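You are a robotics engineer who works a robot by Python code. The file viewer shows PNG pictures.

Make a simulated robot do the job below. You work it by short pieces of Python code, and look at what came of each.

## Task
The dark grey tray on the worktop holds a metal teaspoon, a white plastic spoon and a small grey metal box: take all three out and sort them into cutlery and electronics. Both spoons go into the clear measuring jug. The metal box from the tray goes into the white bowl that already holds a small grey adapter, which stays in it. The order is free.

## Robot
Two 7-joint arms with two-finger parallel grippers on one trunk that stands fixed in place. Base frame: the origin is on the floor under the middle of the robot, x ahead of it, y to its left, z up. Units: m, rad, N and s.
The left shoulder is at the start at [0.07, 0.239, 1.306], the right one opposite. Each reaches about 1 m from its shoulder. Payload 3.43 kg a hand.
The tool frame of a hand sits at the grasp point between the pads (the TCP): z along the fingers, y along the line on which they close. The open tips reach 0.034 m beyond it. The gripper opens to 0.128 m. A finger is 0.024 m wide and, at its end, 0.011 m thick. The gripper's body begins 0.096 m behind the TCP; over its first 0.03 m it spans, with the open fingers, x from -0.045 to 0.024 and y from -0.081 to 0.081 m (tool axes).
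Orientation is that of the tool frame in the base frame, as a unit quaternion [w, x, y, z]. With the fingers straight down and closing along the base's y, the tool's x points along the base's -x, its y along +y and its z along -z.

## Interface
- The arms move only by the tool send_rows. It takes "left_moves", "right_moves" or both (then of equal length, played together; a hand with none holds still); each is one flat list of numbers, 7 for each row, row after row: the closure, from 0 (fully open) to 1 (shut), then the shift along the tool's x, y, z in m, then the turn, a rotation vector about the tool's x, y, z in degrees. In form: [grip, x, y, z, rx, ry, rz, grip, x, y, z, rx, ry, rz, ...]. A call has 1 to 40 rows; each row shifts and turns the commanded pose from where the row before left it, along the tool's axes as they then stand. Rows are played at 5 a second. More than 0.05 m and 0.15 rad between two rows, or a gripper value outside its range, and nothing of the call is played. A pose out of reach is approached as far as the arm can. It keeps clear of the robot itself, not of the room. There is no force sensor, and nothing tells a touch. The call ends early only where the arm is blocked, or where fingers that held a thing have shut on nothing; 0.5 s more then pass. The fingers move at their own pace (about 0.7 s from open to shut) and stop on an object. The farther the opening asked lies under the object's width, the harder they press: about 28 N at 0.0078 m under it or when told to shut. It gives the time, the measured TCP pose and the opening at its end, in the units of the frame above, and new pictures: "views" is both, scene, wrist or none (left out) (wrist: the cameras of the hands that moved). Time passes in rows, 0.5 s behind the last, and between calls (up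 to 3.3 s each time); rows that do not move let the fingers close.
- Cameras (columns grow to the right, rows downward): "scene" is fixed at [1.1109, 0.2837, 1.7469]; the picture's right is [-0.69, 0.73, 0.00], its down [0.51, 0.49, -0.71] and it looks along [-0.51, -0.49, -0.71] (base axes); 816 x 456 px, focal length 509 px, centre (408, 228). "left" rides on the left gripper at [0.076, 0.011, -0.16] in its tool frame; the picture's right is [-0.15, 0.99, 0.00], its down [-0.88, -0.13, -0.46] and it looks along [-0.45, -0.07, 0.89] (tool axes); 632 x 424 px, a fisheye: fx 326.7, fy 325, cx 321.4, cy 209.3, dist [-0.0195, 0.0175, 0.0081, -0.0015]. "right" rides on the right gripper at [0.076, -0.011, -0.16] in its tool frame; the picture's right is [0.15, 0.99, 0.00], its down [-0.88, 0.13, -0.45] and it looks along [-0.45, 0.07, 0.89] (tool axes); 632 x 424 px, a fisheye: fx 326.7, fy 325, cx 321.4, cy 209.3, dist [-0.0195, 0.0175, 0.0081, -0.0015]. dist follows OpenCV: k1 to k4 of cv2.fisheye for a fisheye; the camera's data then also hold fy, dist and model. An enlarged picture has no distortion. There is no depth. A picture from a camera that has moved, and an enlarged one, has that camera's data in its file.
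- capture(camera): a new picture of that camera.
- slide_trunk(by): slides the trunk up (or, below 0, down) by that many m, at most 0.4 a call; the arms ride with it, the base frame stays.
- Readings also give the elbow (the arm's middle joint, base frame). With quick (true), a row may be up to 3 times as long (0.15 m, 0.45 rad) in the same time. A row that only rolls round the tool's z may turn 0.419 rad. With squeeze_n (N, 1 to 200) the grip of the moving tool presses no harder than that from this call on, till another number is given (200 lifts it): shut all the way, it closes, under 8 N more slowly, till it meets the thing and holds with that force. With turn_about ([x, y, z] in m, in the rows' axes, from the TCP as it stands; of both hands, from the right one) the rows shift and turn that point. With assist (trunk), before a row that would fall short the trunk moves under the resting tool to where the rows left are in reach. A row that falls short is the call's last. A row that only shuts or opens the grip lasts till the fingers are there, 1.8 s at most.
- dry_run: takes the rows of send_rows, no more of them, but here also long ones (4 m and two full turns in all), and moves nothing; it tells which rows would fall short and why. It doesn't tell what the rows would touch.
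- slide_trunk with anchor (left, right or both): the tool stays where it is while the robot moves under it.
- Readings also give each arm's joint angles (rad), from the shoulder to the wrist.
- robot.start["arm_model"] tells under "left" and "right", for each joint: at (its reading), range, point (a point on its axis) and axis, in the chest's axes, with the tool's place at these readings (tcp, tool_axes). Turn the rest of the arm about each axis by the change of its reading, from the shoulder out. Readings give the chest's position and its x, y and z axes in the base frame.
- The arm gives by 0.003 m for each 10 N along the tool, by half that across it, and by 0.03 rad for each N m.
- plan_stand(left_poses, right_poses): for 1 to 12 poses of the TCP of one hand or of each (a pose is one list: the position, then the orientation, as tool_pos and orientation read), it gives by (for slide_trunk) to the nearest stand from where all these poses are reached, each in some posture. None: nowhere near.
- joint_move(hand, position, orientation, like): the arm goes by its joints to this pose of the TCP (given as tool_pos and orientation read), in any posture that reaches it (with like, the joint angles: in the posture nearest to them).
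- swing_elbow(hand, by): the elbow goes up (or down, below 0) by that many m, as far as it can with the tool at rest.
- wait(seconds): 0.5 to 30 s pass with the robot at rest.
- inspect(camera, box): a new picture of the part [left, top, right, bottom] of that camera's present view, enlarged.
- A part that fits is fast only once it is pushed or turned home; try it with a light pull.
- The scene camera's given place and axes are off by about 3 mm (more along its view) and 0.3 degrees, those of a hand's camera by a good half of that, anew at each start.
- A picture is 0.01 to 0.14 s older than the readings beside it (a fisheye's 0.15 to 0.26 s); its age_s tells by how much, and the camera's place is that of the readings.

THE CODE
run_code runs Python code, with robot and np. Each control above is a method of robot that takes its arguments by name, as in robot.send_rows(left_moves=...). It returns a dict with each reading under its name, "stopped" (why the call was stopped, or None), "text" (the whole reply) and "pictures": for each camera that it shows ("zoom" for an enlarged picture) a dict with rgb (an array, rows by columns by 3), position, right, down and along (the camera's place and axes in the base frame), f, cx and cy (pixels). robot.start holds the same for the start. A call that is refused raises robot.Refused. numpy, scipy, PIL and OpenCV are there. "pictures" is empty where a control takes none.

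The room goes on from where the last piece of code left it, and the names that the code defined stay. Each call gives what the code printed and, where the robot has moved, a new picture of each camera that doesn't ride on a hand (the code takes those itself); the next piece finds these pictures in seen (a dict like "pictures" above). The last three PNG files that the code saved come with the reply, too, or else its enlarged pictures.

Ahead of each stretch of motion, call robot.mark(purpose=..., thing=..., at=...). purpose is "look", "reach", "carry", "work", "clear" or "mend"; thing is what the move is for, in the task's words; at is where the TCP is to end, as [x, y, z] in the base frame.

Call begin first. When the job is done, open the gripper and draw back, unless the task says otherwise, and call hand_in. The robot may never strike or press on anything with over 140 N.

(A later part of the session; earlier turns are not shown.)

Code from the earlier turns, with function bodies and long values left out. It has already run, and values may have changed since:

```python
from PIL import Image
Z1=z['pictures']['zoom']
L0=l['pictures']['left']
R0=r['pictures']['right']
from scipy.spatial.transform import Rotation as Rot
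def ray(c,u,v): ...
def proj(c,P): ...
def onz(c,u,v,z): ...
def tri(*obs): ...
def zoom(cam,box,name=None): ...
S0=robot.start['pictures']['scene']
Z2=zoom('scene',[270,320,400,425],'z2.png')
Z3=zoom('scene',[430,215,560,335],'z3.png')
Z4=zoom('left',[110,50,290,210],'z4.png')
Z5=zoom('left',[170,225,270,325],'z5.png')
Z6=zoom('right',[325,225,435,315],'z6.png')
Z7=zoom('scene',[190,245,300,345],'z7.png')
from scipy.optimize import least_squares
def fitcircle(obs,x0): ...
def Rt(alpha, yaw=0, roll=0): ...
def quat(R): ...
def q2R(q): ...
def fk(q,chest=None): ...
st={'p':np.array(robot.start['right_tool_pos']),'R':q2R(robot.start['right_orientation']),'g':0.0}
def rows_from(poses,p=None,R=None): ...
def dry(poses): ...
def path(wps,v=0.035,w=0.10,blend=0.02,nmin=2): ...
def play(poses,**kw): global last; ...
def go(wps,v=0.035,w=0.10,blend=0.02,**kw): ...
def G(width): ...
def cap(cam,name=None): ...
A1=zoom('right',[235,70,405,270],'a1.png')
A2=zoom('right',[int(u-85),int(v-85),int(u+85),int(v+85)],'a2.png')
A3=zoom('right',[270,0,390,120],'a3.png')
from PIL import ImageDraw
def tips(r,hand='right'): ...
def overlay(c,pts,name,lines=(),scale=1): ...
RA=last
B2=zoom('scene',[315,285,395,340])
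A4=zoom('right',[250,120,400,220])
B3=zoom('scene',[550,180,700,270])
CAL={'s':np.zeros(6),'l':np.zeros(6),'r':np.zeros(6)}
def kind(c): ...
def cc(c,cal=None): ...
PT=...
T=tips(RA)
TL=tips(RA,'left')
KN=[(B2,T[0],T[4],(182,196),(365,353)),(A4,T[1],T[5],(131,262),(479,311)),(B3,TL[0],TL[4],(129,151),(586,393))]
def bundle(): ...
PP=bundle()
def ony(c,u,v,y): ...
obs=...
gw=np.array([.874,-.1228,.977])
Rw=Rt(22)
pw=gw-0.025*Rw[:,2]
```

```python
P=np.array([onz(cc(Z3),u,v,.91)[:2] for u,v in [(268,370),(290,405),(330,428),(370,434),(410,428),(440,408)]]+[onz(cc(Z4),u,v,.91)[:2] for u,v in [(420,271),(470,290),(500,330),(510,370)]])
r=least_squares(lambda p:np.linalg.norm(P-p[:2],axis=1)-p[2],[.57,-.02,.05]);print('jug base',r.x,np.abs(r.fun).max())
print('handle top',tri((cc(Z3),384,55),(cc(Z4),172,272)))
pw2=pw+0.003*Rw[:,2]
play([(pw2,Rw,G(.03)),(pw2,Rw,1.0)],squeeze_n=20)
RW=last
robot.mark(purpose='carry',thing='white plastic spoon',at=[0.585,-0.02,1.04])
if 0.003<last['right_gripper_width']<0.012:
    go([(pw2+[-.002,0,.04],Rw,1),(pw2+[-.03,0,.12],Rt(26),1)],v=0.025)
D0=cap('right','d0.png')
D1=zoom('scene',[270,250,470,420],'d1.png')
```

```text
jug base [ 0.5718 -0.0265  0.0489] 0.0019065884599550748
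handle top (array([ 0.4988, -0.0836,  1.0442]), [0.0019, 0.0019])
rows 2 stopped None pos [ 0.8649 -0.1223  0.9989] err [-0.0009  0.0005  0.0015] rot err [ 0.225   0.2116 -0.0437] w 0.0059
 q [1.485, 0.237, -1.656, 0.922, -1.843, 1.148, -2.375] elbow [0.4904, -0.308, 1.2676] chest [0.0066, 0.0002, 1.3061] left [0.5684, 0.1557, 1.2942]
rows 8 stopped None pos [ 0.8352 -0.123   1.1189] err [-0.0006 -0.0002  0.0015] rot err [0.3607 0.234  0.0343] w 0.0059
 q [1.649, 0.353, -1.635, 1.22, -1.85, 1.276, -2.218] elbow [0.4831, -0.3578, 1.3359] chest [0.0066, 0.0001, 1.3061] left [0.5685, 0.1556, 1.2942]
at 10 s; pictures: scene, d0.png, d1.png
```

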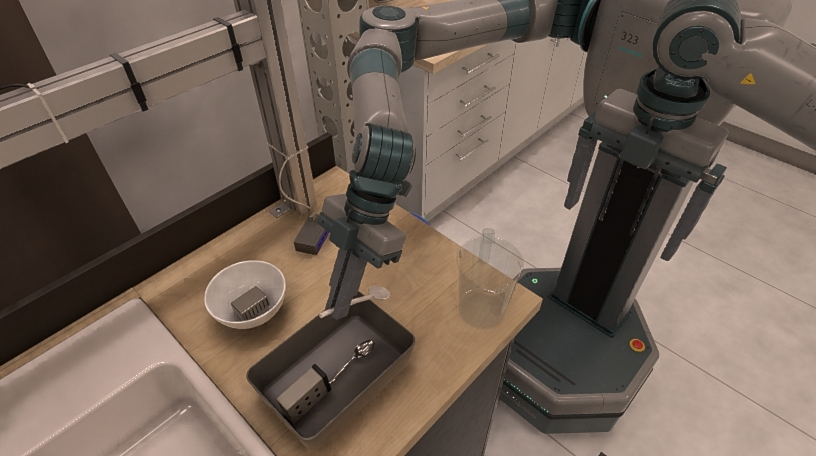

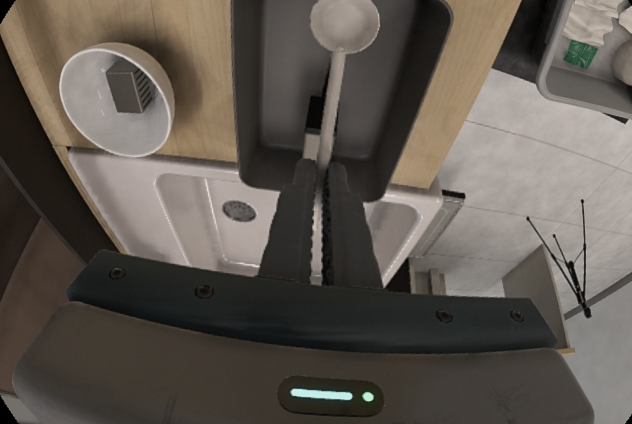

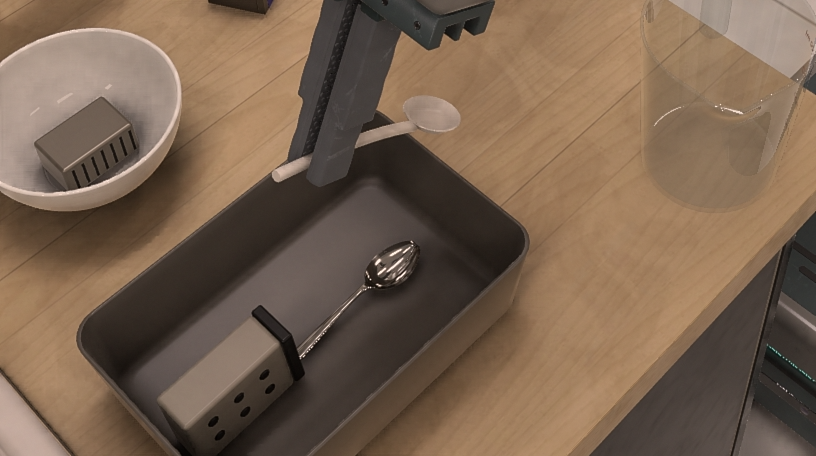

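```python
def totool(r,P): return q2R(r['right_orientation']).T@(np.array(P)-np.array(r['right_tool_pos']))
sp=[ony(cc(D1),u,v,-0.123) for u,v in [(278,176),(360,140),(390,130),(415,124),(432,113),(452,104)]]
spt=[totool(last,P) for P in sp];print(np.array(spt))
print([totool(RW,P) for P in [[.9046,-.1229,.987],[.8007,-.1224,.9447],[.765,-.124,.935],[.785,-.124,.93]]])
JC=np.array([.573,-.026]);JT=1.06;JB=0.915
SW=np.array([[-.033,0,.025],[0,0,.023],[.04,0,.023],[.08,0,.028],[.1,.018,.025],[.1,-.018,.025],[.1,0,.035],[.119,0,.021]])
def jugclear(P):
    r=np.linalg.norm(P[:2]-JC);a=np.array([.048,JB]);b=np.array([.059,JT]);x=np.array([r,P[2]])
    t=np.clip((x-a)@(b-a)/((b-a)@(b-a)),0,1);return np.linalg.norm(x-a-t*(b-a))
def handpts(w):
    F=[[sx*.013,sy*(w/2+t*(0.011 if z>0 else .018)),z] for sx in(-1,1) for sy in(-1,1) for t in (0,1) for z in np.arange(-.096,.035,.005)]
    B=[[x,y,z] for x in (-.045,-.02,0,.024) for y in np.arange(-.08,.081,.01) for z in(-.096,-.11,-.126)]
    return np.array(F),np.array(B)
for th in (45,50,55,60):
  for h in (0.0,.005,.01,.015):
    R=Rt(th,10);low=(SW@R.T)[:,2].min();p=np.array([*(JC+h*np.array([np.cos(.175),np.sin(.175)])),JB+.003-low])
    F,B=handpts(.025)
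    print(th,h,p,'spoon',np.array([jugclear(p+R@s) for s in SW[[0,4,7]]]),'fing',round(min(jugclear(p+R@s) for s in F),4),'body',round(min(jugclear(p+R@s) for s in B),4))
```

```text
[[-0.0305  0.0002  0.0276]
 [ 0.0341  0.0001  0.0242]
 [ 0.0608  0.0001  0.0256]
 [ 0.085   0.0001  0.0289]
 [ 0.0995  0.0001  0.0249]
 [ 0.1186  0.0001  0.0238]]
[array([-0.0324, -0.0005,  0.0258]), array([0.0797, 0.0001, 0.0265]), array([ 0.1165, -0.0015,  0.0223]), array([ 0.0998, -0.0015,  0.0343])]
45 0.0 [ 0.573 -0.026  1.017] spoon [0.0151 0.007  0.021 ] fing 0.0005 body 0.0264
45 0.005 [ 0.5779 -0.0251  1.017 ] spoon [0.0101 0.0023 0.016 ] fing 0.0007 body 0.0223
45 0.01 [ 0.5828 -0.0243  1.017 ] spoon [0.0051 0.0024 0.011 ] fing 0.0008 body 0.0177
45 0.015 [ 0.5878 -0.0234  1.017 ] spoon [0.0002 0.0069 0.0061] fing 0.001 body 0.0134
50 0.0 [ 0.573  -0.026   1.0227] spoon [0.0165 0.0006 0.0121] fing 0.0015 body 0.0284
50 0.005 [ 0.5779 -0.0251  1.0227] spoon [0.0115 0.0051 0.0072] fing 0.0002 body 0.0257
50 0.01 [ 0.5828 -0.0243  1.0227] spoon [0.0065 0.0096 0.0022] fing 0.001 body 0.0208
50 0.015 [ 0.5878 -0.0234  1.0227] spoon [0.0015 0.014  0.0028] fing 0.0006 body 0.0161
55 0.0 [ 0.573  -0.026   1.0275] spoon [0.018  0.0082 0.0028] fing 0.0 body 0.0299
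55 0.005 [ 0.5779 -0.0251  1.0275] spoon [0.0131 0.0126 0.0022] fing 0.0007 body 0.0269
55 0.01 [ 0.5828 -0.0243  1.0275] spoon [0.0081 0.0168 0.0072] fing 0.0013 body 0.0236
55 0.015 [ 0.5878 -0.0234  1.0275] spoon [0.0031 0.0208 0.0121] fing 0.0003 body 0.0186
60 0.0 [ 0.573  -0.026   1.0316] spoon [0.0199 0.0157 0.0069] fing 0.0012 body 0.0311
60 0.005 [ 0.5779 -0.0251  1.0316] spoon [0.0149 0.0198 0.0119] fing 0.0005 body 0.0274
60 0.01 [ 0.5828 -0.0243  1.0316] spoon [0.0099 0.0235 0.0169] fing 0.0003 body 0.0241
60 0.015 [ 0.5878 -0.0234  1.0316] spoon [0.0049 0.0268 0.0219] fing 0.0002 body 0.0212
at 10 s; pictures: none, as the robot has not moved
```

```python
Rj=Rt(58,10);hd=np.array([np.cos(.1745),np.sin(.1745)])
pj=np.array([*(JC+.008*hd),1.195])
ps=path([([.76,-.10,1.195],Rt(42,3),1),(pj,Rj,1)],v=0.035,blend=0.025)
print('min clear',min(jugclear(p+R@s) for p,R,g in ps for s in SW))
r=dry(ps)
if 'every row is in reach' in r['text']:
    play(ps)
E0=cap('right','e0.png')
E1=zoom('scene',[420,180,570,335],'e1.png')
```

```text
min clear 0.03162099298225996
every row is in reach
rows 12 stopped None pos [ 0.5794 -0.0233  1.1978] err [-0.0015  0.0013  0.0028] rot err [-0.1222  0.1327 -0.0249] w 0.0059
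 q [1.738, 0.414, -1.689, 2.375, -2.489, 1.662, -1.342] elbow [0.4737, -0.3818, 1.3716] chest [0.0053, 0.0013, 1.3064] left [0.5683, 0.1554, 1.2943]
at 13 s; pictures: scene, e0.png, e1.png
```

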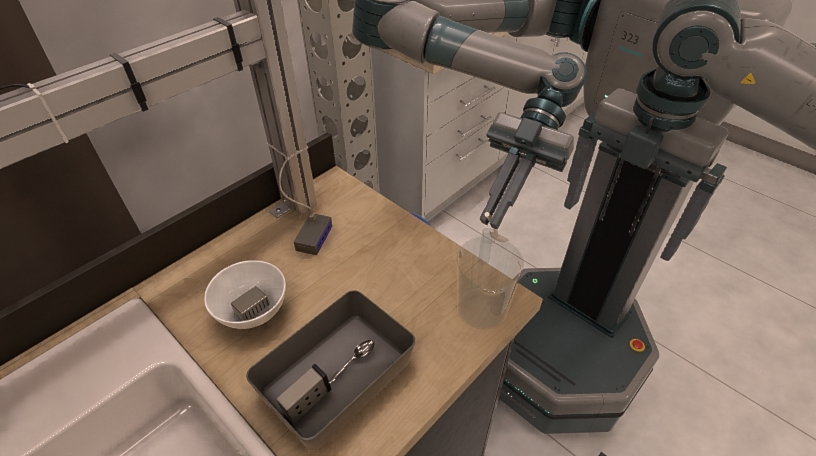

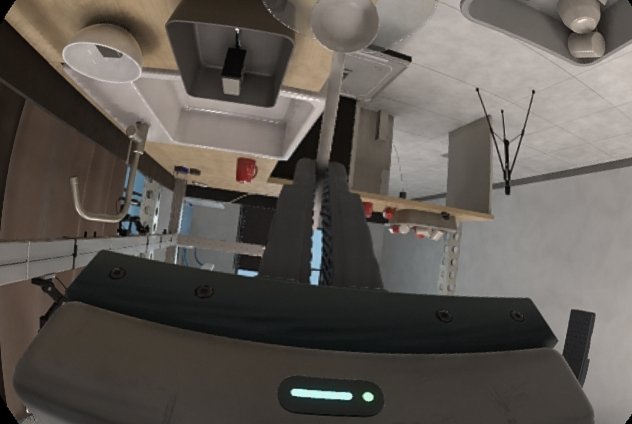

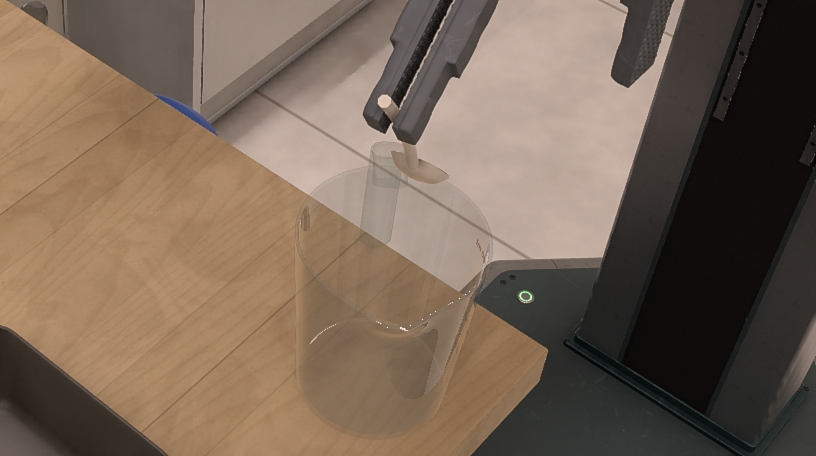

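```python
def circ(c,z,r): return [[c[0]+r*np.cos(t),c[1]+r*np.sin(t),z] for t in np.linspace(0,2*np.pi,41)]
E2=zoom('right',[245,0,455,110])
overlay(cc(E2),circ([.5742,-.0257],1.059,.0602),'e2.png')
E3=zoom('left',[110,50,290,210])
overlay(cc(E3),circ([.5742,-.0257],1.059,.0602)+[np.array(last['right_tool_pos'])+Rj@s for s in SW],'e3.png')
overlay(cc(E1),circ([.5742,-.0257],1.059,.0602)+circ([.5718,-.0265],.91,.049)+[np.array(last['right_tool_pos'])+Rj@s for s in SW],'e1.png')
```

```text
at 13 s; pictures: e2.png, e3.png, e1.png
```

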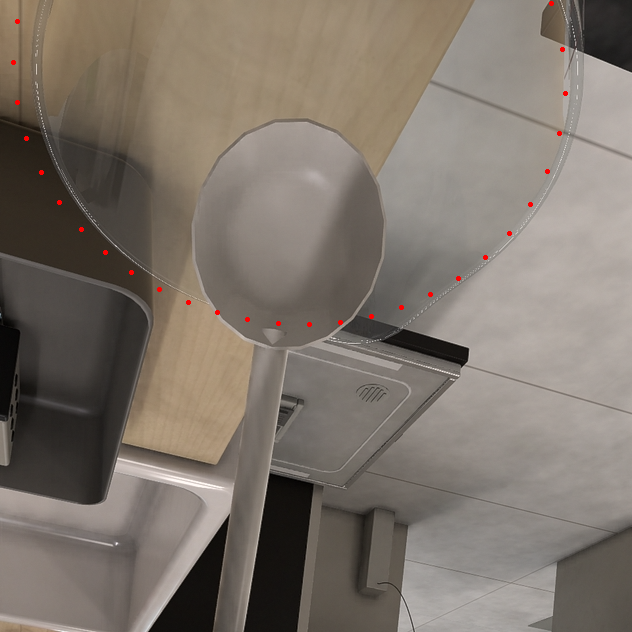

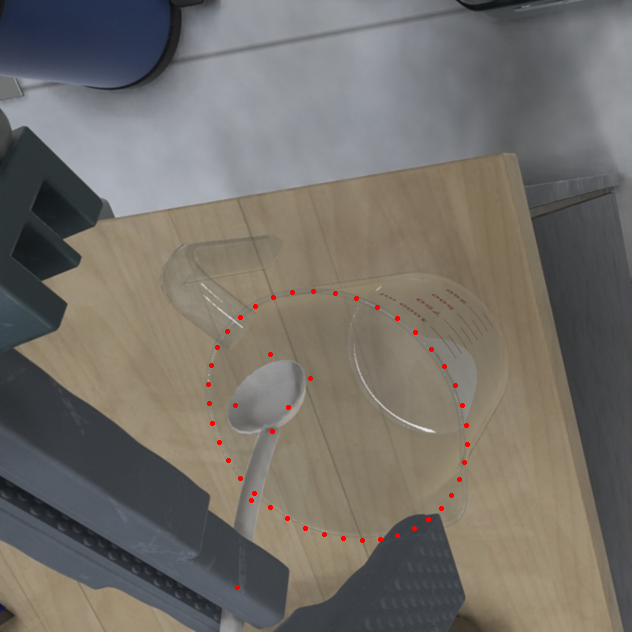

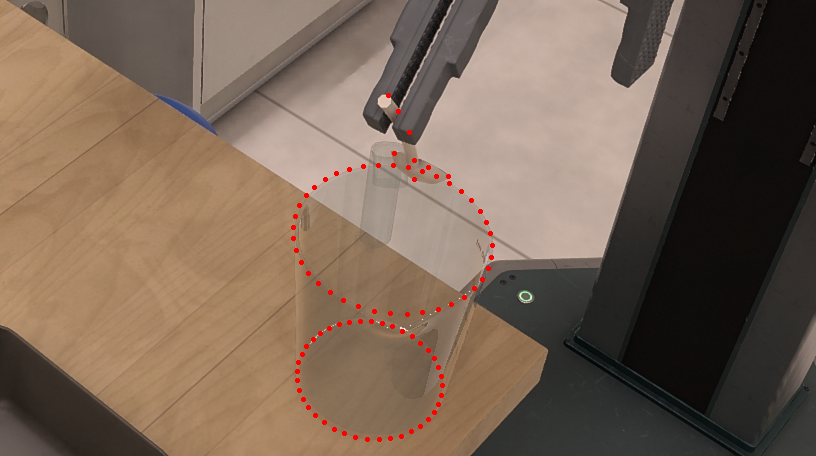

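```python
JC=np.array([.574,-.0245])
pj2=np.array([*(JC+.008*hd),1.042])
ps=path([(pj2,Rj,1)],v=0.022)
r=dry(ps)
if 'every row is in reach' in r['text']:
    play(ps)
F0=cap('right','f0.png')
F1=zoom('scene',[420,200,570,335],'f1.png')
F2=zoom('left',[110,50,290,210],'f2.png')
```

```text
every row is in reach
rows 10 stopped None pos [ 0.5809 -0.0221  1.0431] err [-0.001   0.001   0.0011] rot err [-0.0185 -0.0137 -0.0939] w 0.0059
 q [1.531, 0.363, -1.984, 2.297, -2.866, 1.616, -1.201] elbow [0.4804, -0.3632, 1.276] chest [0.0054, 0.0016, 1.3062] left [0.5683, 0.1557, 1.2943]
at 15 s; pictures: scene, f0.png, f1.png, f2.png
```

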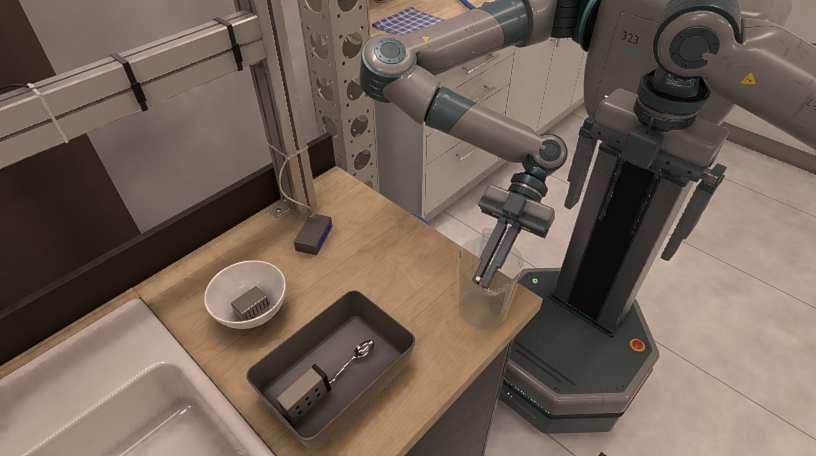

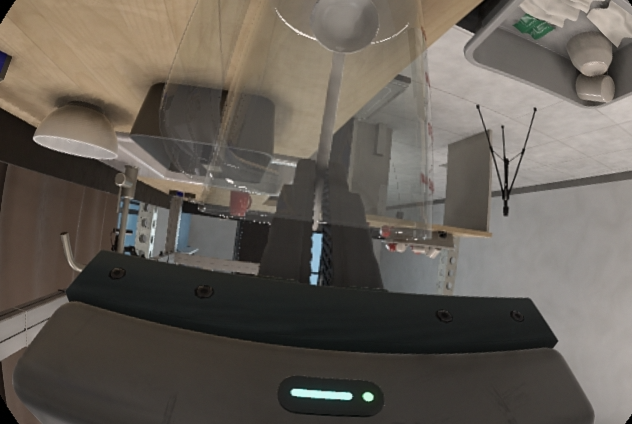

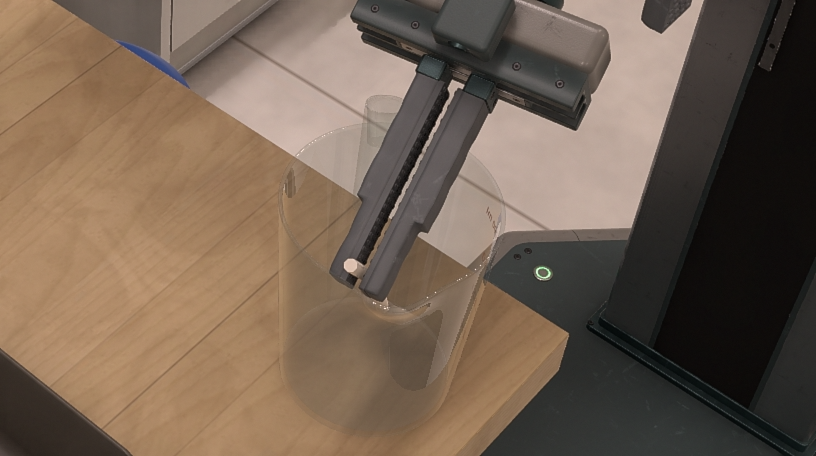

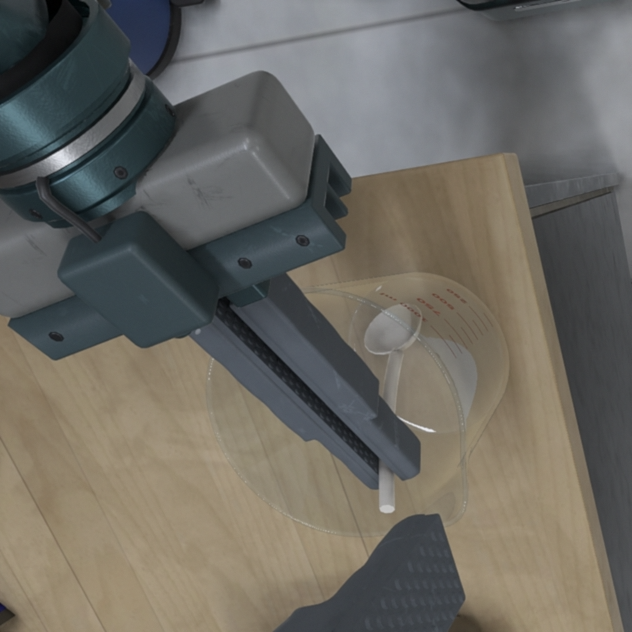

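```python
Rb=Rt(38);gb=np.array([.934,-.1225,.963]);pb=gb-0.02*Rb[:,2];pre=pb-0.075*Rb[:,2]
print(pb,pre)
robot.mark(purpose='clear',thing='white plastic spoon',at=[.574,-.0245,1.135])
play([(pj2,Rj,G(.02)),(pj2,Rj,G(.02))])
G1=zoom('left',[110,50,290,210],'g1.png')
ps=path([([.568,-.0255,1.14],Rt(55,10),G(.02)),([.74,-.11,1.135],Rt(42,2),G(.05)),(pre,Rb,G(.06))],v=0.035,blend=0.018)
F,B=handpts(.025)
print('clear',[round(min(jugclear(p+R@s) for s in np.vstack([F,B,[[.076,-.011,-.16]]])),3) for p,R,g in ps])
r=dry(ps+[(pb,Rb,G(.06))])
```

```text
[ 0.9217 -0.1225  0.9788] [ 0.8755 -0.1225  1.0379]
rows 2 stopped None pos [ 0.5807 -0.0217  1.0431] err [-0.0012  0.0014  0.0011] rot err [-0.0777  0.1463 -0.1801] w 0.0198
 q [1.532, 0.361, -1.984, 2.297, -2.862, 1.616, -1.199] elbow [0.4794, -0.3611, 1.2786] chest [0.0054, 0.0014, 1.3061] left [0.5683, 0.1556, 1.2943]
clear [np.float64(0.008), np.float64(0.013), np.float64(0.031), np.float64(0.048), np.float64(0.048), np.float64(0.048), np.float64(0.061), np.float64(0.084), np.float64(0.106), np.float64(0.125), np.float64(0.122), np.float64(0.122), np.float64(0.121), np.float64(0.126), np.float64(0.131), np.float64(0.134)]
every row is in reach
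at 16 s; pictures: scene, g1.png
```

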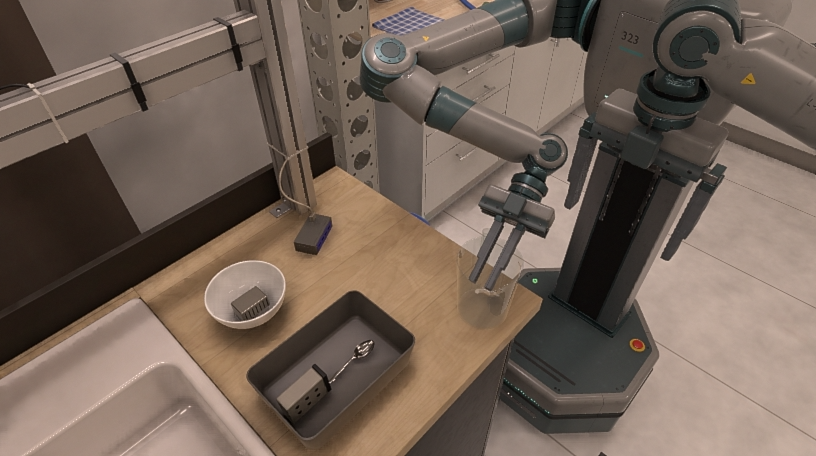

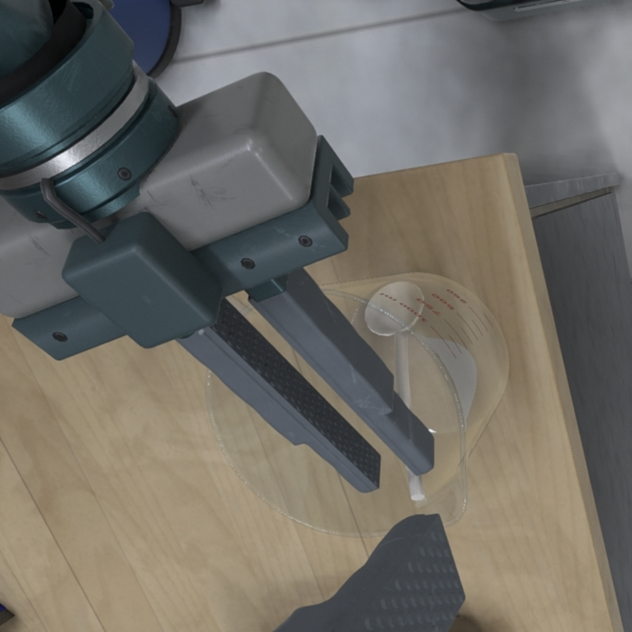

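```python
robot.mark(purpose='reach',thing='small grey metal box',at=list(map(float,pb)))
play(ps)
RH=last
H0=cap('right','h0.png')
u,v=proj(H0,[.93,-.1225,.96]);H1=zoom('right',[int(u-70),int(v-70),int(u+70),int(v+70)],'h1.png')
u,v=proj(H0,[.889,-.352,.96]);print(u,v);H2=zoom('right',[max(0,int(u-85)),max(0,int(v-85)),int(u+85),int(v+85)],'h2.png')
```

```text
rows 16 stopped None pos [ 0.8747 -0.1225  1.0391] err [-0.0008  0.      0.0012] rot err [0.0746 0.0795 0.2166] w 0.0581
 q [1.576, 0.339, -1.81, 1.213, -2.089, 0.972, -2.021] elbow [0.4845, -0.3535, 1.3019] chest [0.007, -0.0003, 1.3073] left [0.5682, 0.1555, 1.2943]
66.70285030614104 94.011264895186
at 20 s; pictures: scene, h0.png, h1.png, h2.png
```

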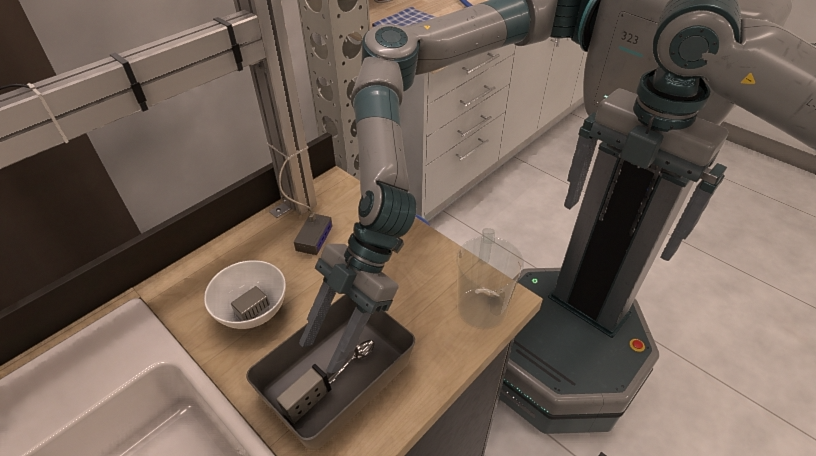

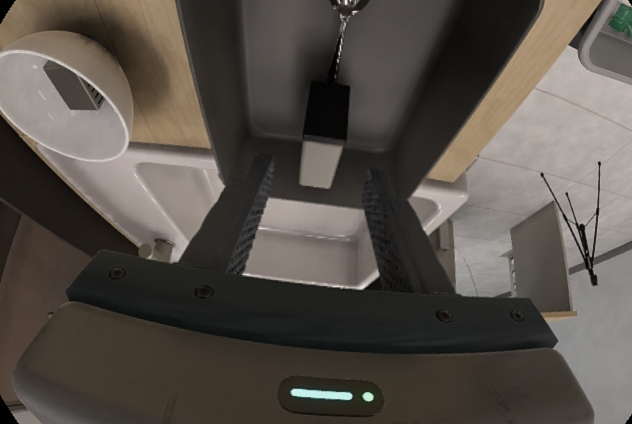

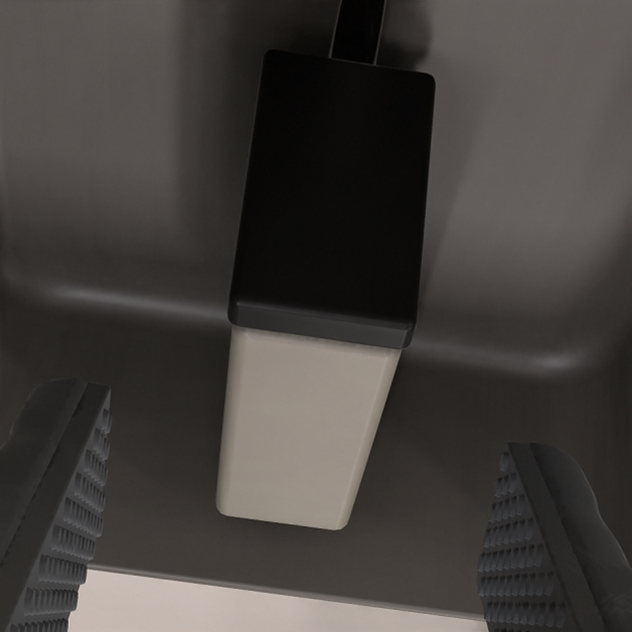

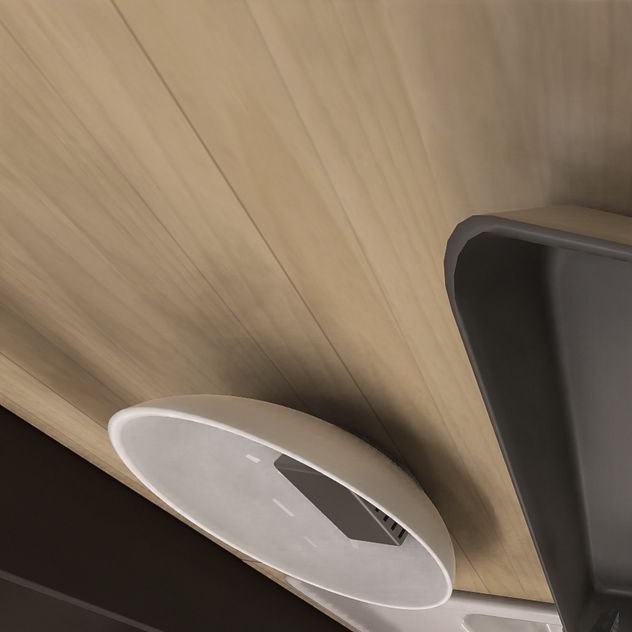

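```python
PT['cap1'].append((H1,231,302));PT['cap2'].append((H1,414,323));PT['cap3'].append((H1,435,75))
PT['far1'].append((H1,218,513));PT['far2'].append((H1,345,529))
PT['a1'].append((H2,350,538));PT['a2'].append((H2,274,463));PT['a4'].append((H2,399,545))
PT['cap4']=[(A1,272,189),(H1,266,51)]
PP=bundle()
for k,v in PP.items():print(k,v)
obs=[(Z7,u,v) for u,v in [(226,245),(243,182),(302,116),(371,83),(450,74),(528,91),(577,132),(590,185),(567,248),(498,314),(400,351),(320,346),(252,308)]]+[(A2,u,v) for u,v in [(179,285),(198,241),(245,226),(330,240),(420,284),(499,361),(540,440),(518,487),(455,503),(371,485),(282,437),(208,361)]]+[(H2,u,v) for u,v in [(115,428),(150,411),(220,424),(320,470),(400,526),(447,585),(420,604),(330,588),(230,540),(150,484)]]
print('bowl',fitcircle([(cc(c),u,v) for c,u,v in obs],[.89,-.346,.99,.074]))
print('adapter bottom',ony(cc(Z7),521,276,-.3326))
BC=np.array([.889,-.352])
def lines_profile(c,pts):
    out=[]
    for u,v in pts:
        out.append([np.linalg.norm(onz(c,u,v,z)[:2]-BC) for z in (.915,.925,.935,.945,.955,.965,.975)])
    return np.min(out,0)
print(lines_profile(cc(Z7),[(400,382),(350,378),(300,358),(260,328),(450,376),(500,355),(550,305),(580,250)]))
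print(lines_profile(cc(H2),[(200,394),(250,398),(300,410),(350,432),(400,467),(430,502),(450,545)]))
Image.fromarray(F0['rgb'][80:180,20:140]).resize((720,600),Image.BICUBIC).save('f3.png')
print('tray rim',[onz(cc(H2),u,v,.978)[:2] for u,v in [(550,232),(620,247),(470,370),(530,530)]],[onz(cc(Z1),u,v,.978)[:2] for u,v in [(200,222),(440,30),(510,30),(630,128),(630,190),(310,425)]])
```

```text
{'s': array([-0.0005, -0.0005,  0.0062, -0.0002,  0.0007,  0.0004]), 'l': array([ 0.0062,  0.0008, -0.0004,  0.0005, -0.0027, -0.001 ]), 'r': array([-0.0034,  0.0001,  0.0002,  0.0014,  0.0001, -0.001 ])} rms 0.6801016322889957
wend [ 0.9049 -0.1227  0.9874]
wneck [ 0.8001 -0.1219  0.9463]
mneck [ 0.8262 -0.1223  0.9304]
cap1 [ 0.8979 -0.1377  0.9795]
cap2 [ 0.8975 -0.1069  0.9796]
cap3 [ 0.894  -0.1069  0.9264]
h1 [ 0.9221 -0.1077  0.9618]
h2 [ 0.9207 -0.1076  0.9416]
corner [0.468  0.0486 0.9115]
far1 [ 0.9791 -0.1358  0.9752]
far2 [ 0.9782 -0.1077  0.9753]
a1 [ 0.9191 -0.3703  0.9531]
a2 [ 0.8621 -0.3711  0.9519]
a3 [ 0.861  -0.3331  0.9537]
a4 [ 0.9188 -0.3337  0.9532]
cap4 [ 0.8911 -0.1375  0.9304]
bowl (array([ 0.8902, -0.3542,  0.9818,  0.0728]), np.float64(0.0039010279682088755))
adapter bottom [ 0.8619 -0.3326  0.925 ]
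[0.0393 0.0467 0.0538 0.0593 0.0652 0.069  0.0735]
[0.0289 0.0405 0.0514 0.0596 0.0657 0.0705 0.0781]
tray rim [array([ 0.7475, -0.1737]), array([ 0.7475, -0.1542]), array([ 0.7834, -0.2112]), array([ 0.858 , -0.2095])] [array([ 0.9636, -0.2104]), array([ 0.7721, -0.2135]), array([ 0.7405, -0.1797]), array([ 0.7418, -0.0695]), array([ 0.7738, -0.0393]), array([ 0.9942, -0.0661])]
at 20 s; pictures: f3.png
```

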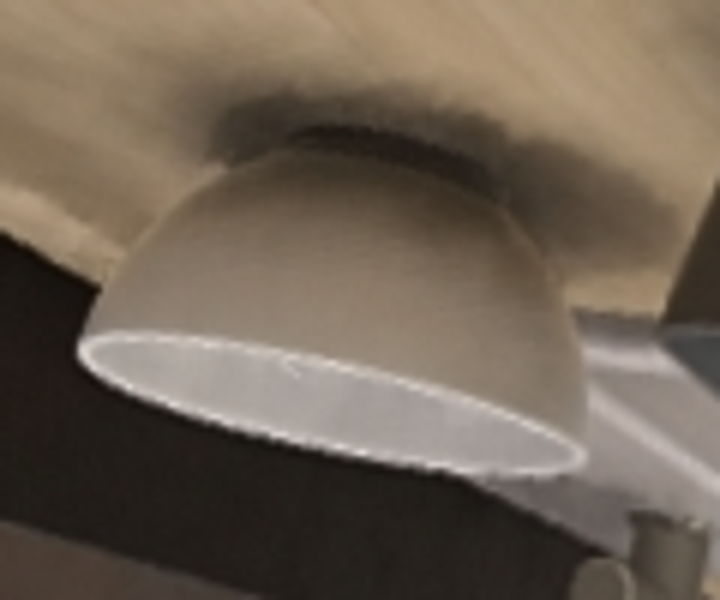

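```python
pb=np.array([.9195,-.122,.990])
Rp=Rt(41,0,-40);print(Rp)
r=dry([(pb,Rb,G(.055)),(pb+[-.01,0,.09],Rb,1),([.872,-.345,1.08],Rp,1),([.872,-.345,1.0],Rp,1)])
robot.mark(purpose='reach',thing='small grey metal box',at=list(map(float,pb)))
go([(pb,Rb,G(.052))],v=0.02)
I0=cap('right','i0.png')
I1=zoom('scene',[260,320,390,430],'i1.png')
```

```text
[[-0.7547 -0.      0.6561]
 [-0.4217  0.766  -0.4851]
 [-0.5026 -0.6428 -0.5781]]
every row is in reach
rows 6 stopped None pos [ 0.9197 -0.1221  0.9929] err [ 0.0002 -0.0001  0.0029] rot err [0.183  0.2963 0.1795] w 0.052
 q [1.484, 0.216, -1.798, 0.892, -2.019, 0.853, -2.204] elbow [0.4927, -0.3007, 1.2618] chest [0.0071, -0.0002, 1.3073] left [0.5683, 0.1556, 1.2943]
at 21 s; pictures: scene, i0.png, i1.png
```

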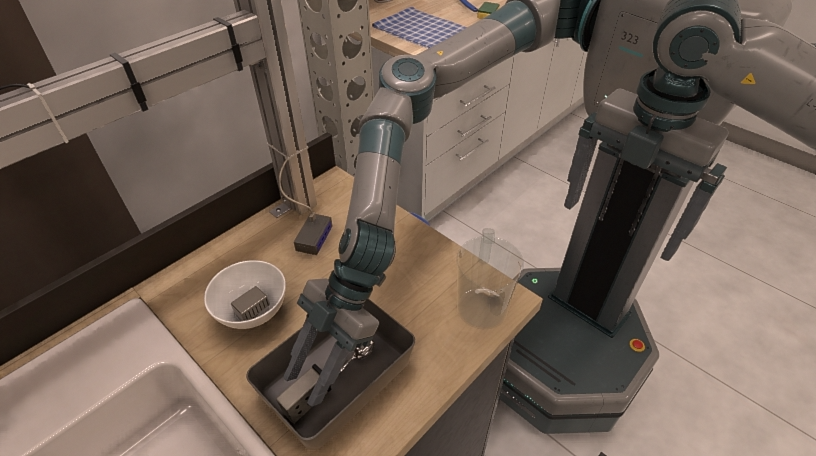

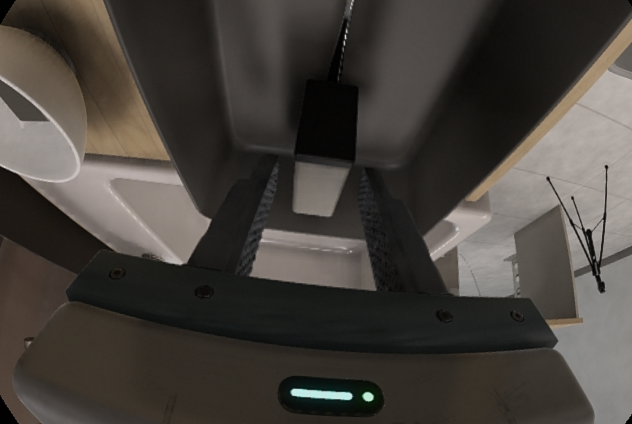

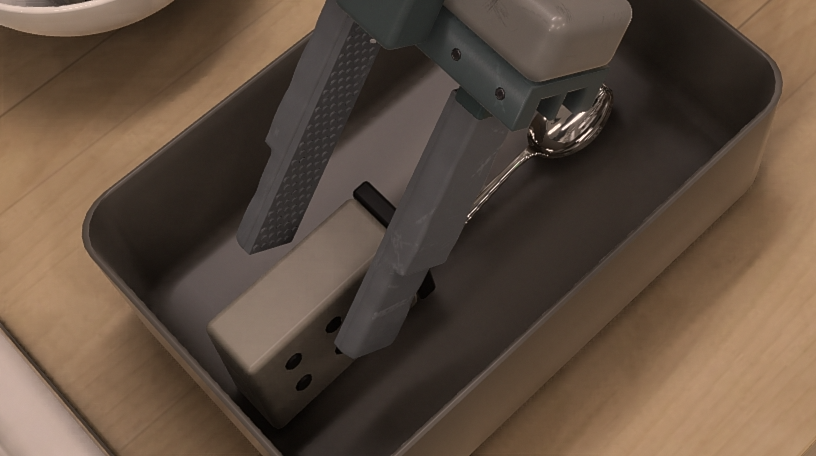

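```python
pb2=pb+[0,.0007,-.002]
play([(pb2,Rb,G(.048)),(pb2,Rb,1.0)],squeeze_n=35)
RB=last
J1=zoom('scene',[260,320,390,430],'j1.png')
robot.mark(purpose='carry',thing='small grey metal box',at=[.872,-.345,1.005])
if 0.02<last['right_gripper_width']<0.036:
    go([(pb2+[-.002,0,.04],Rb,1),(pb2+[-.012,-.005,.095],Rb,1)],v=0.022)
J0=cap('right','j0.png')
J2=zoom('scene',[230,280,410,440],'j2.png')
```

```text
rows 2 stopped None pos [ 0.9192 -0.1209  0.9902] err [-0.0003  0.0004  0.0022] rot err [ 0.2541 -0.0662  0.0337] w 0.0292
 q [1.482, 0.216, -1.803, 0.897, -2.033, 0.852, -2.189] elbow [0.4946, -0.2995, 1.2627] chest [0.0066, -0.0003, 1.3073] left [0.5683, 0.1557, 1.2942]
rows 8 stopped stopped in row 8 (right hand): the held thing left the tool; the commanded pose is now the measured one pos [ 0.9072 -0.1263  1.0841] err [-0.0003  0.      0.0011] rot err [0.2912 0.0795 0.142 ] w 0.0003
 q [1.614, 0.286, -1.773, 1.051, -1.976, 0.981, -2.185] elbow [0.4888, -0.3297, 1.3171] chest [0.007, -0.0003, 1.3073] left [0.5685, 0.1556, 1.2942]
time_s: 24.4
left_tool_pos: [0.5685, 0.1556, 1.2942]
left_orientation: [-0.001, 0.0, 1.0, 0.0]
left_gripper_width: 0.1277
left_joint angles: [1.822, 0.565, -1.306, 1.74, 1.861, -1.92, 1.255]
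left_elbow: [0.4321, 0.4407, 1.408]
right_tool_pos: [0.9072, -0.1263, 1.0841]
right_orientation: [0.325, 0.002, 0.946, -0.002]
right_gripper_width: 0.0003
right_joint angles: [1.614, 0.286, -1.773, 1.051, -1.976, 0.981, -2.185]
right_elbow: [0.4888, -0.3297, 1.3171]
right joints allow a turn about the tool's z of: [5.585, -0.873]
trunk travel left (down, up): [-0.787, 0.153]
chest position: [0.007, -0.0003, 1.3073]
chest axes: [[1.0, 0.0, -0.0051], [0.0, 1.0, -0.0004], [0.0051, 0.0004, 1.0]]
stopped in row 8 (right hand): the held thing left the tool; the commanded pose is now the measured one
at 24 s; pictures: scene, j1.png, j0.png, j2.png
```

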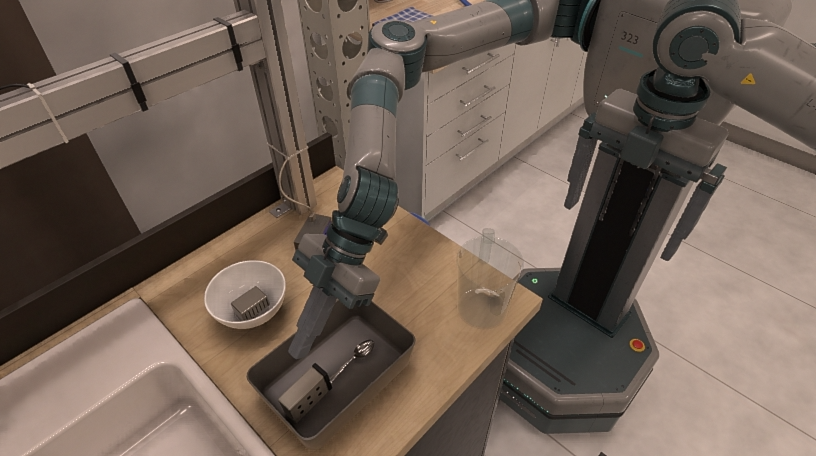

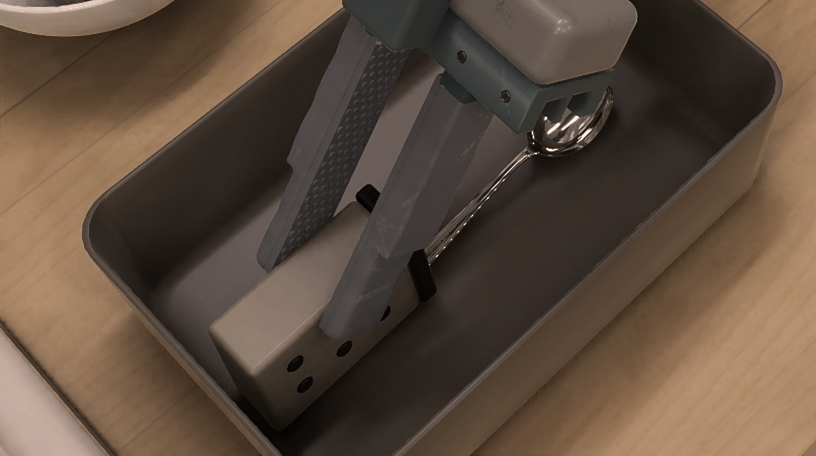

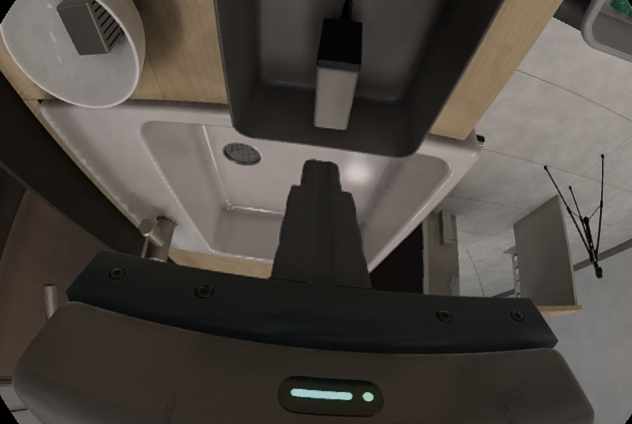

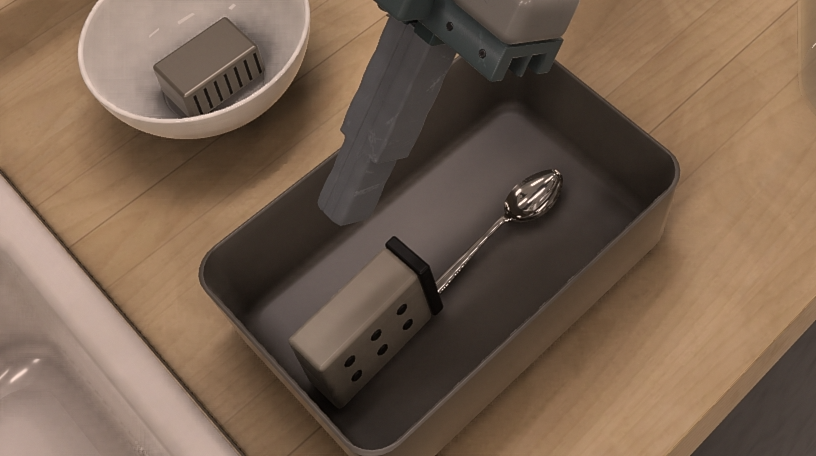

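```python
K1=zoom('scene',[270,320,400,425],'k1.png')
K2=zoom('right',[270,0,410,145],'k2.png')
print(RB['text'])
```

```text
time_s: 22.4
left_tool_pos: [0.5683, 0.1557, 1.2942]
left_orientation: [0.0, 0.0, 1.0, 0.0]
left_gripper_width: 0.1277
left_joint angles: [1.822, 0.565, -1.306, 1.74, 1.861, -1.92, 1.253]
left_elbow: [0.4321, 0.4407, 1.408]
right_tool_pos: [0.9192, -0.1209, 0.9902]
right_orientation: [0.326, 0.001, 0.945, -0.002]
right_gripper_width: 0.0292
right_joint angles: [1.482, 0.216, -1.803, 0.897, -2.033, 0.852, -2.189]
right_elbow: [0.4946, -0.2995, 1.2627]
right joints allow a turn about the tool's z of: [5.585, -0.873]
trunk travel left (down, up): [-0.787, 0.153]
chest position: [0.0066, -0.0003, 1.3073]
chest axes: [[1.0, 0.0, -0.0047], [0.0, 1.0, -0.0004], [0.0047, 0.0004, 1.0]]
at 24 s; pictures: k1.png, k2.png
```

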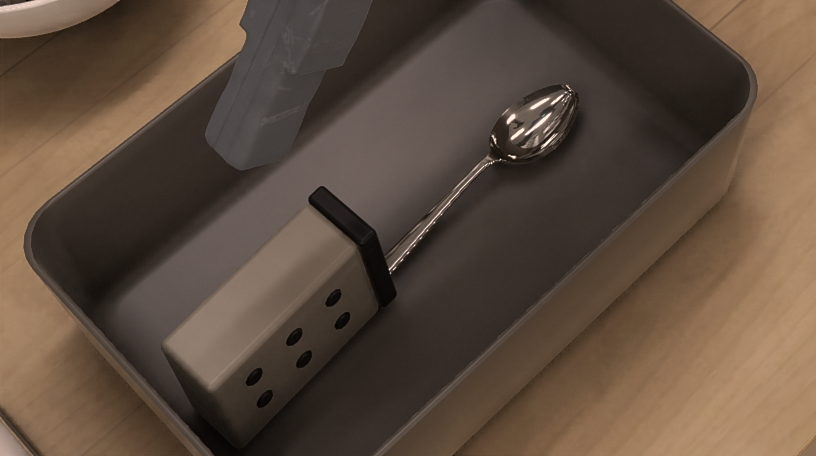

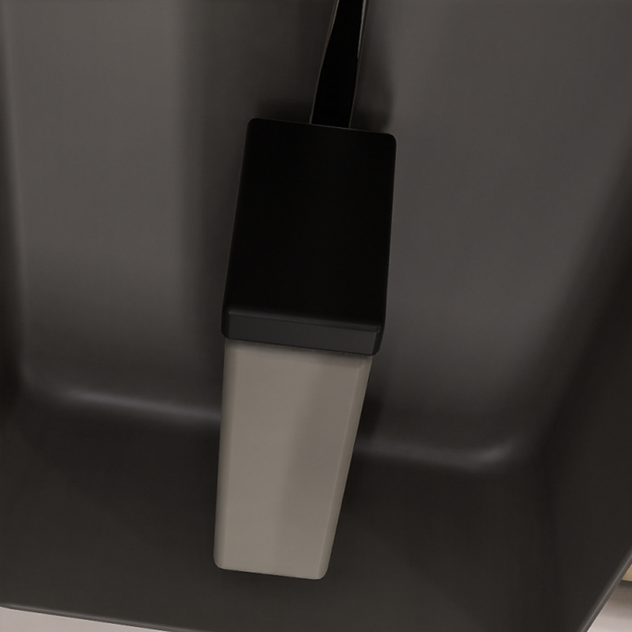

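```python
BX={}
for n,a,b in [('c1',(322,185),(225,308)),('c2',(375,230),(383,325)),('c3',(396,295),(395,135)),('f1',(162,346),(215,566)),('f2',(211,392),(325,579)),('c1b',(309,199),(222,336)),('c2b',(360,246),(377,355))]:
    BX[n]=tri((cc(K1),*a),(cc(K2),*b));print(n,BX[n])
print('body sides',onz(cc(K2),225,340,.9765),onz(cc(K2),374,357,.9765),onz(cc(K2),214,560,.973),onz(cc(K2),328,572,.973))
m0=(BX['c1'][0]+BX['c2'][0])/2;m1=(BX['f1'][0]+BX['f2'][0])/2;print(m0,m1,np.degrees(np.arctan2(m1[1]-m0[1],m1[0]-m0[0])))
yb=(m0[1]+m1[1])/2
pb3=np.array([.9268,yb,.9735])
st['g']=1.0
ps=path([(pb3+[-.014,0,.055],Rb,G(.056)),(pb3,Rb,G(.054))],v=0.018,blend=0.01)
for p,R,g in ps:print(p,round((1-g)*.128,3))
r=dry(ps)
```

```text
c1 (array([ 0.8964, -0.1383,  0.9794]), [0.0, 0.0])
c2 (array([ 0.8947, -0.108 ,  0.9795]), [0.0005, 0.0005])
c3 (array([ 0.8921, -0.1081,  0.9247]), [0.0005, 0.0005])
f1 (array([ 0.9781, -0.1328,  0.9744]), [0.0004, 0.0004])
f2 (array([ 0.9765, -0.1043,  0.9751]), [0.0003, 0.0003])
c1b (array([ 0.9036, -0.1381,  0.9784]), [0.0002, 0.0002])
c2b (array([ 0.9026, -0.1075,  0.9785]), [0.0006, 0.0006])
body sides [ 0.9062 -0.1376  0.9765] [ 0.9044 -0.1072  0.9765] [ 0.9778 -0.1336  0.973 ] [ 0.9758 -0.1034  0.973 ]
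[ 0.8956 -0.1232  0.9795] [ 0.9773 -0.1186  0.9748] 3.2205865444572472
[ 0.9076 -0.126   1.0806] 0.004
[ 0.9086 -0.1249  1.0699] 0.014
[ 0.9104 -0.1232  1.0522] 0.032
[ 0.9125 -0.1216  1.0344] 0.048
[ 0.9158 -0.1209  1.0169] 0.055
[ 0.9202 -0.1209  0.9996] 0.055
[ 0.9239 -0.1208  0.9851] 0.054
[ 0.9261 -0.1208  0.9764] 0.054
[ 0.9268 -0.1209  0.9735] 0.054
every row is in reach
at 24 s; pictures: scene
```

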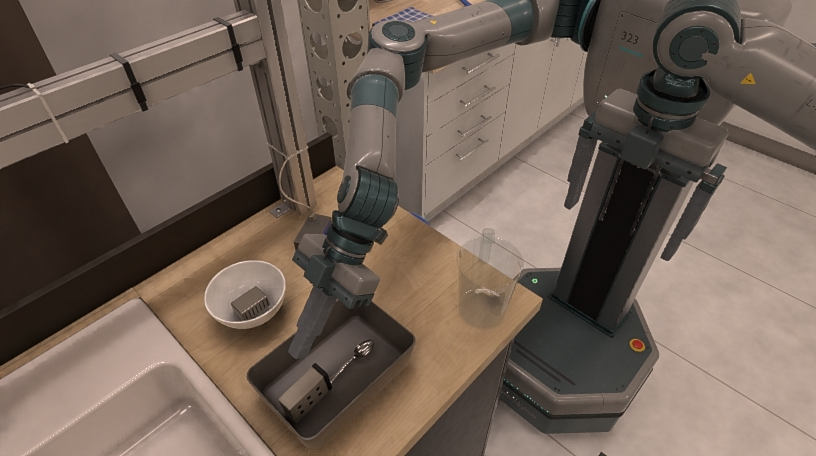

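```python
Rb2=Rt(38,3.2);pb3=np.array([.9268,-.1212,.9735])
ps=[(p,R,G(.054)) for p,R,g in path([(pb3+[-.014,-.0008,.055],Rb2,G(.054)),(pb3,Rb2,G(.054))],v=0.018,blend=0.01)]
robot.mark(purpose='mend',thing='small grey metal box',at=list(map(float,pb3)))
play(ps,squeeze_n=200)
M0=cap('right','m0.png')
M1=zoom('scene',[260,320,390,430],'m1.png')
```

```text
rows 9 stopped None pos [ 0.927  -0.1212  0.9735] err [0.0002 0.     0.    ] rot err [0.1265 0.299  0.0078] w 0.0542
 q [1.447, 0.201, -1.785, 0.822, -1.984, 0.794, -2.316] elbow [0.4904, -0.295, 1.2497] chest [0.007, -0.0003, 1.3073] left [0.5683, 0.1556, 1.2943]
at 27 s; pictures: scene, m0.png, m1.png
```

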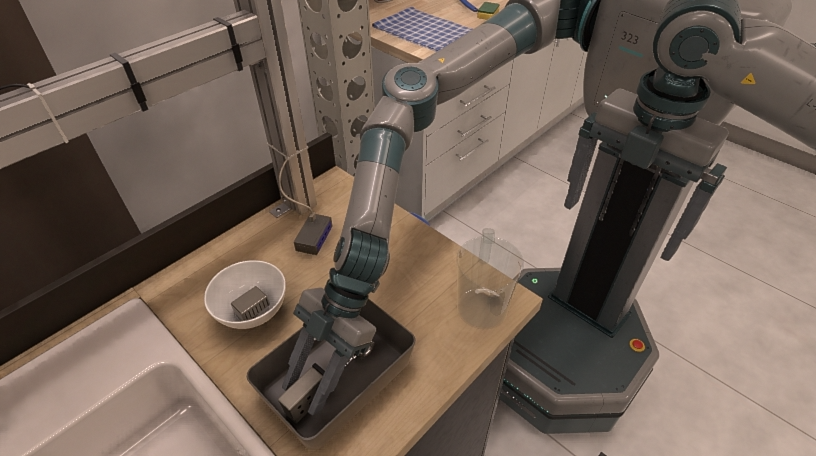

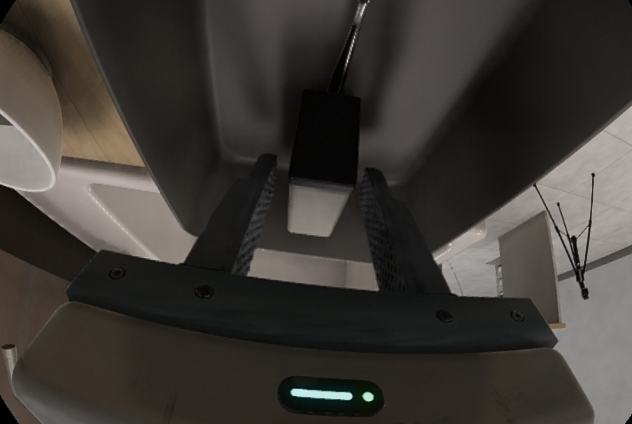

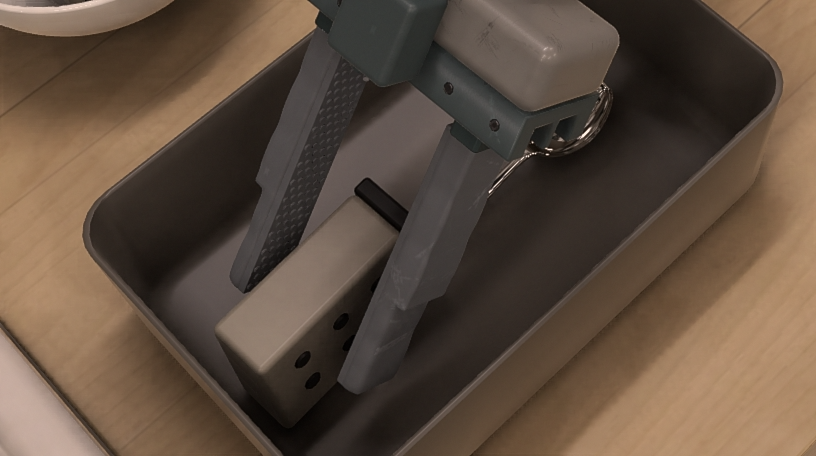

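```python
play([(pb3,Rb2,1.0)])
RB=last
N0=cap('right')
robot.mark(purpose='carry',thing='small grey metal box',at=[.88,-.355,1.0])
if 0.02<last['right_gripper_width']<0.036:
    go([(pb3+[0,0,.018],Rb2,1)],v=0.008)
N1=cap('right')
Image.fromarray(np.hstack([N0['rgb'][:300,220:430],N1['rgb'][:300,220:430]])).resize((840,600),Image.BICUBIC).save('n0.png')
N2=zoom('scene',[260,320,390,430],'n2.png')
```

```text
rows 1 stopped None pos [ 0.9273 -0.1216  0.974 ] err [ 0.0005 -0.0004  0.0005] rot err [0.1638 0.298  0.1161] w 0.0295
 q [1.447, 0.201, -1.784, 0.82, -1.983, 0.794, -2.32] elbow [0.4939, -0.2934, 1.2487] chest [0.0069, -0.0001, 1.3073] left [0.5682, 0.1558, 1.2943]
rows 4 stopped None pos [ 0.9265 -0.1208  0.9926] err [-0.0003  0.0004  0.0011] rot err [0.0898 0.4023 0.2629] w 0.0295
 q [1.473, 0.209, -1.778, 0.845, -1.972, 0.82, -2.32] elbow [0.4936, -0.2997, 1.257] chest [0.0073, -0.0002, 1.3073] left [0.5685, 0.1557, 1.2943]
at 30 s; pictures: scene, n0.png, n2.png
```

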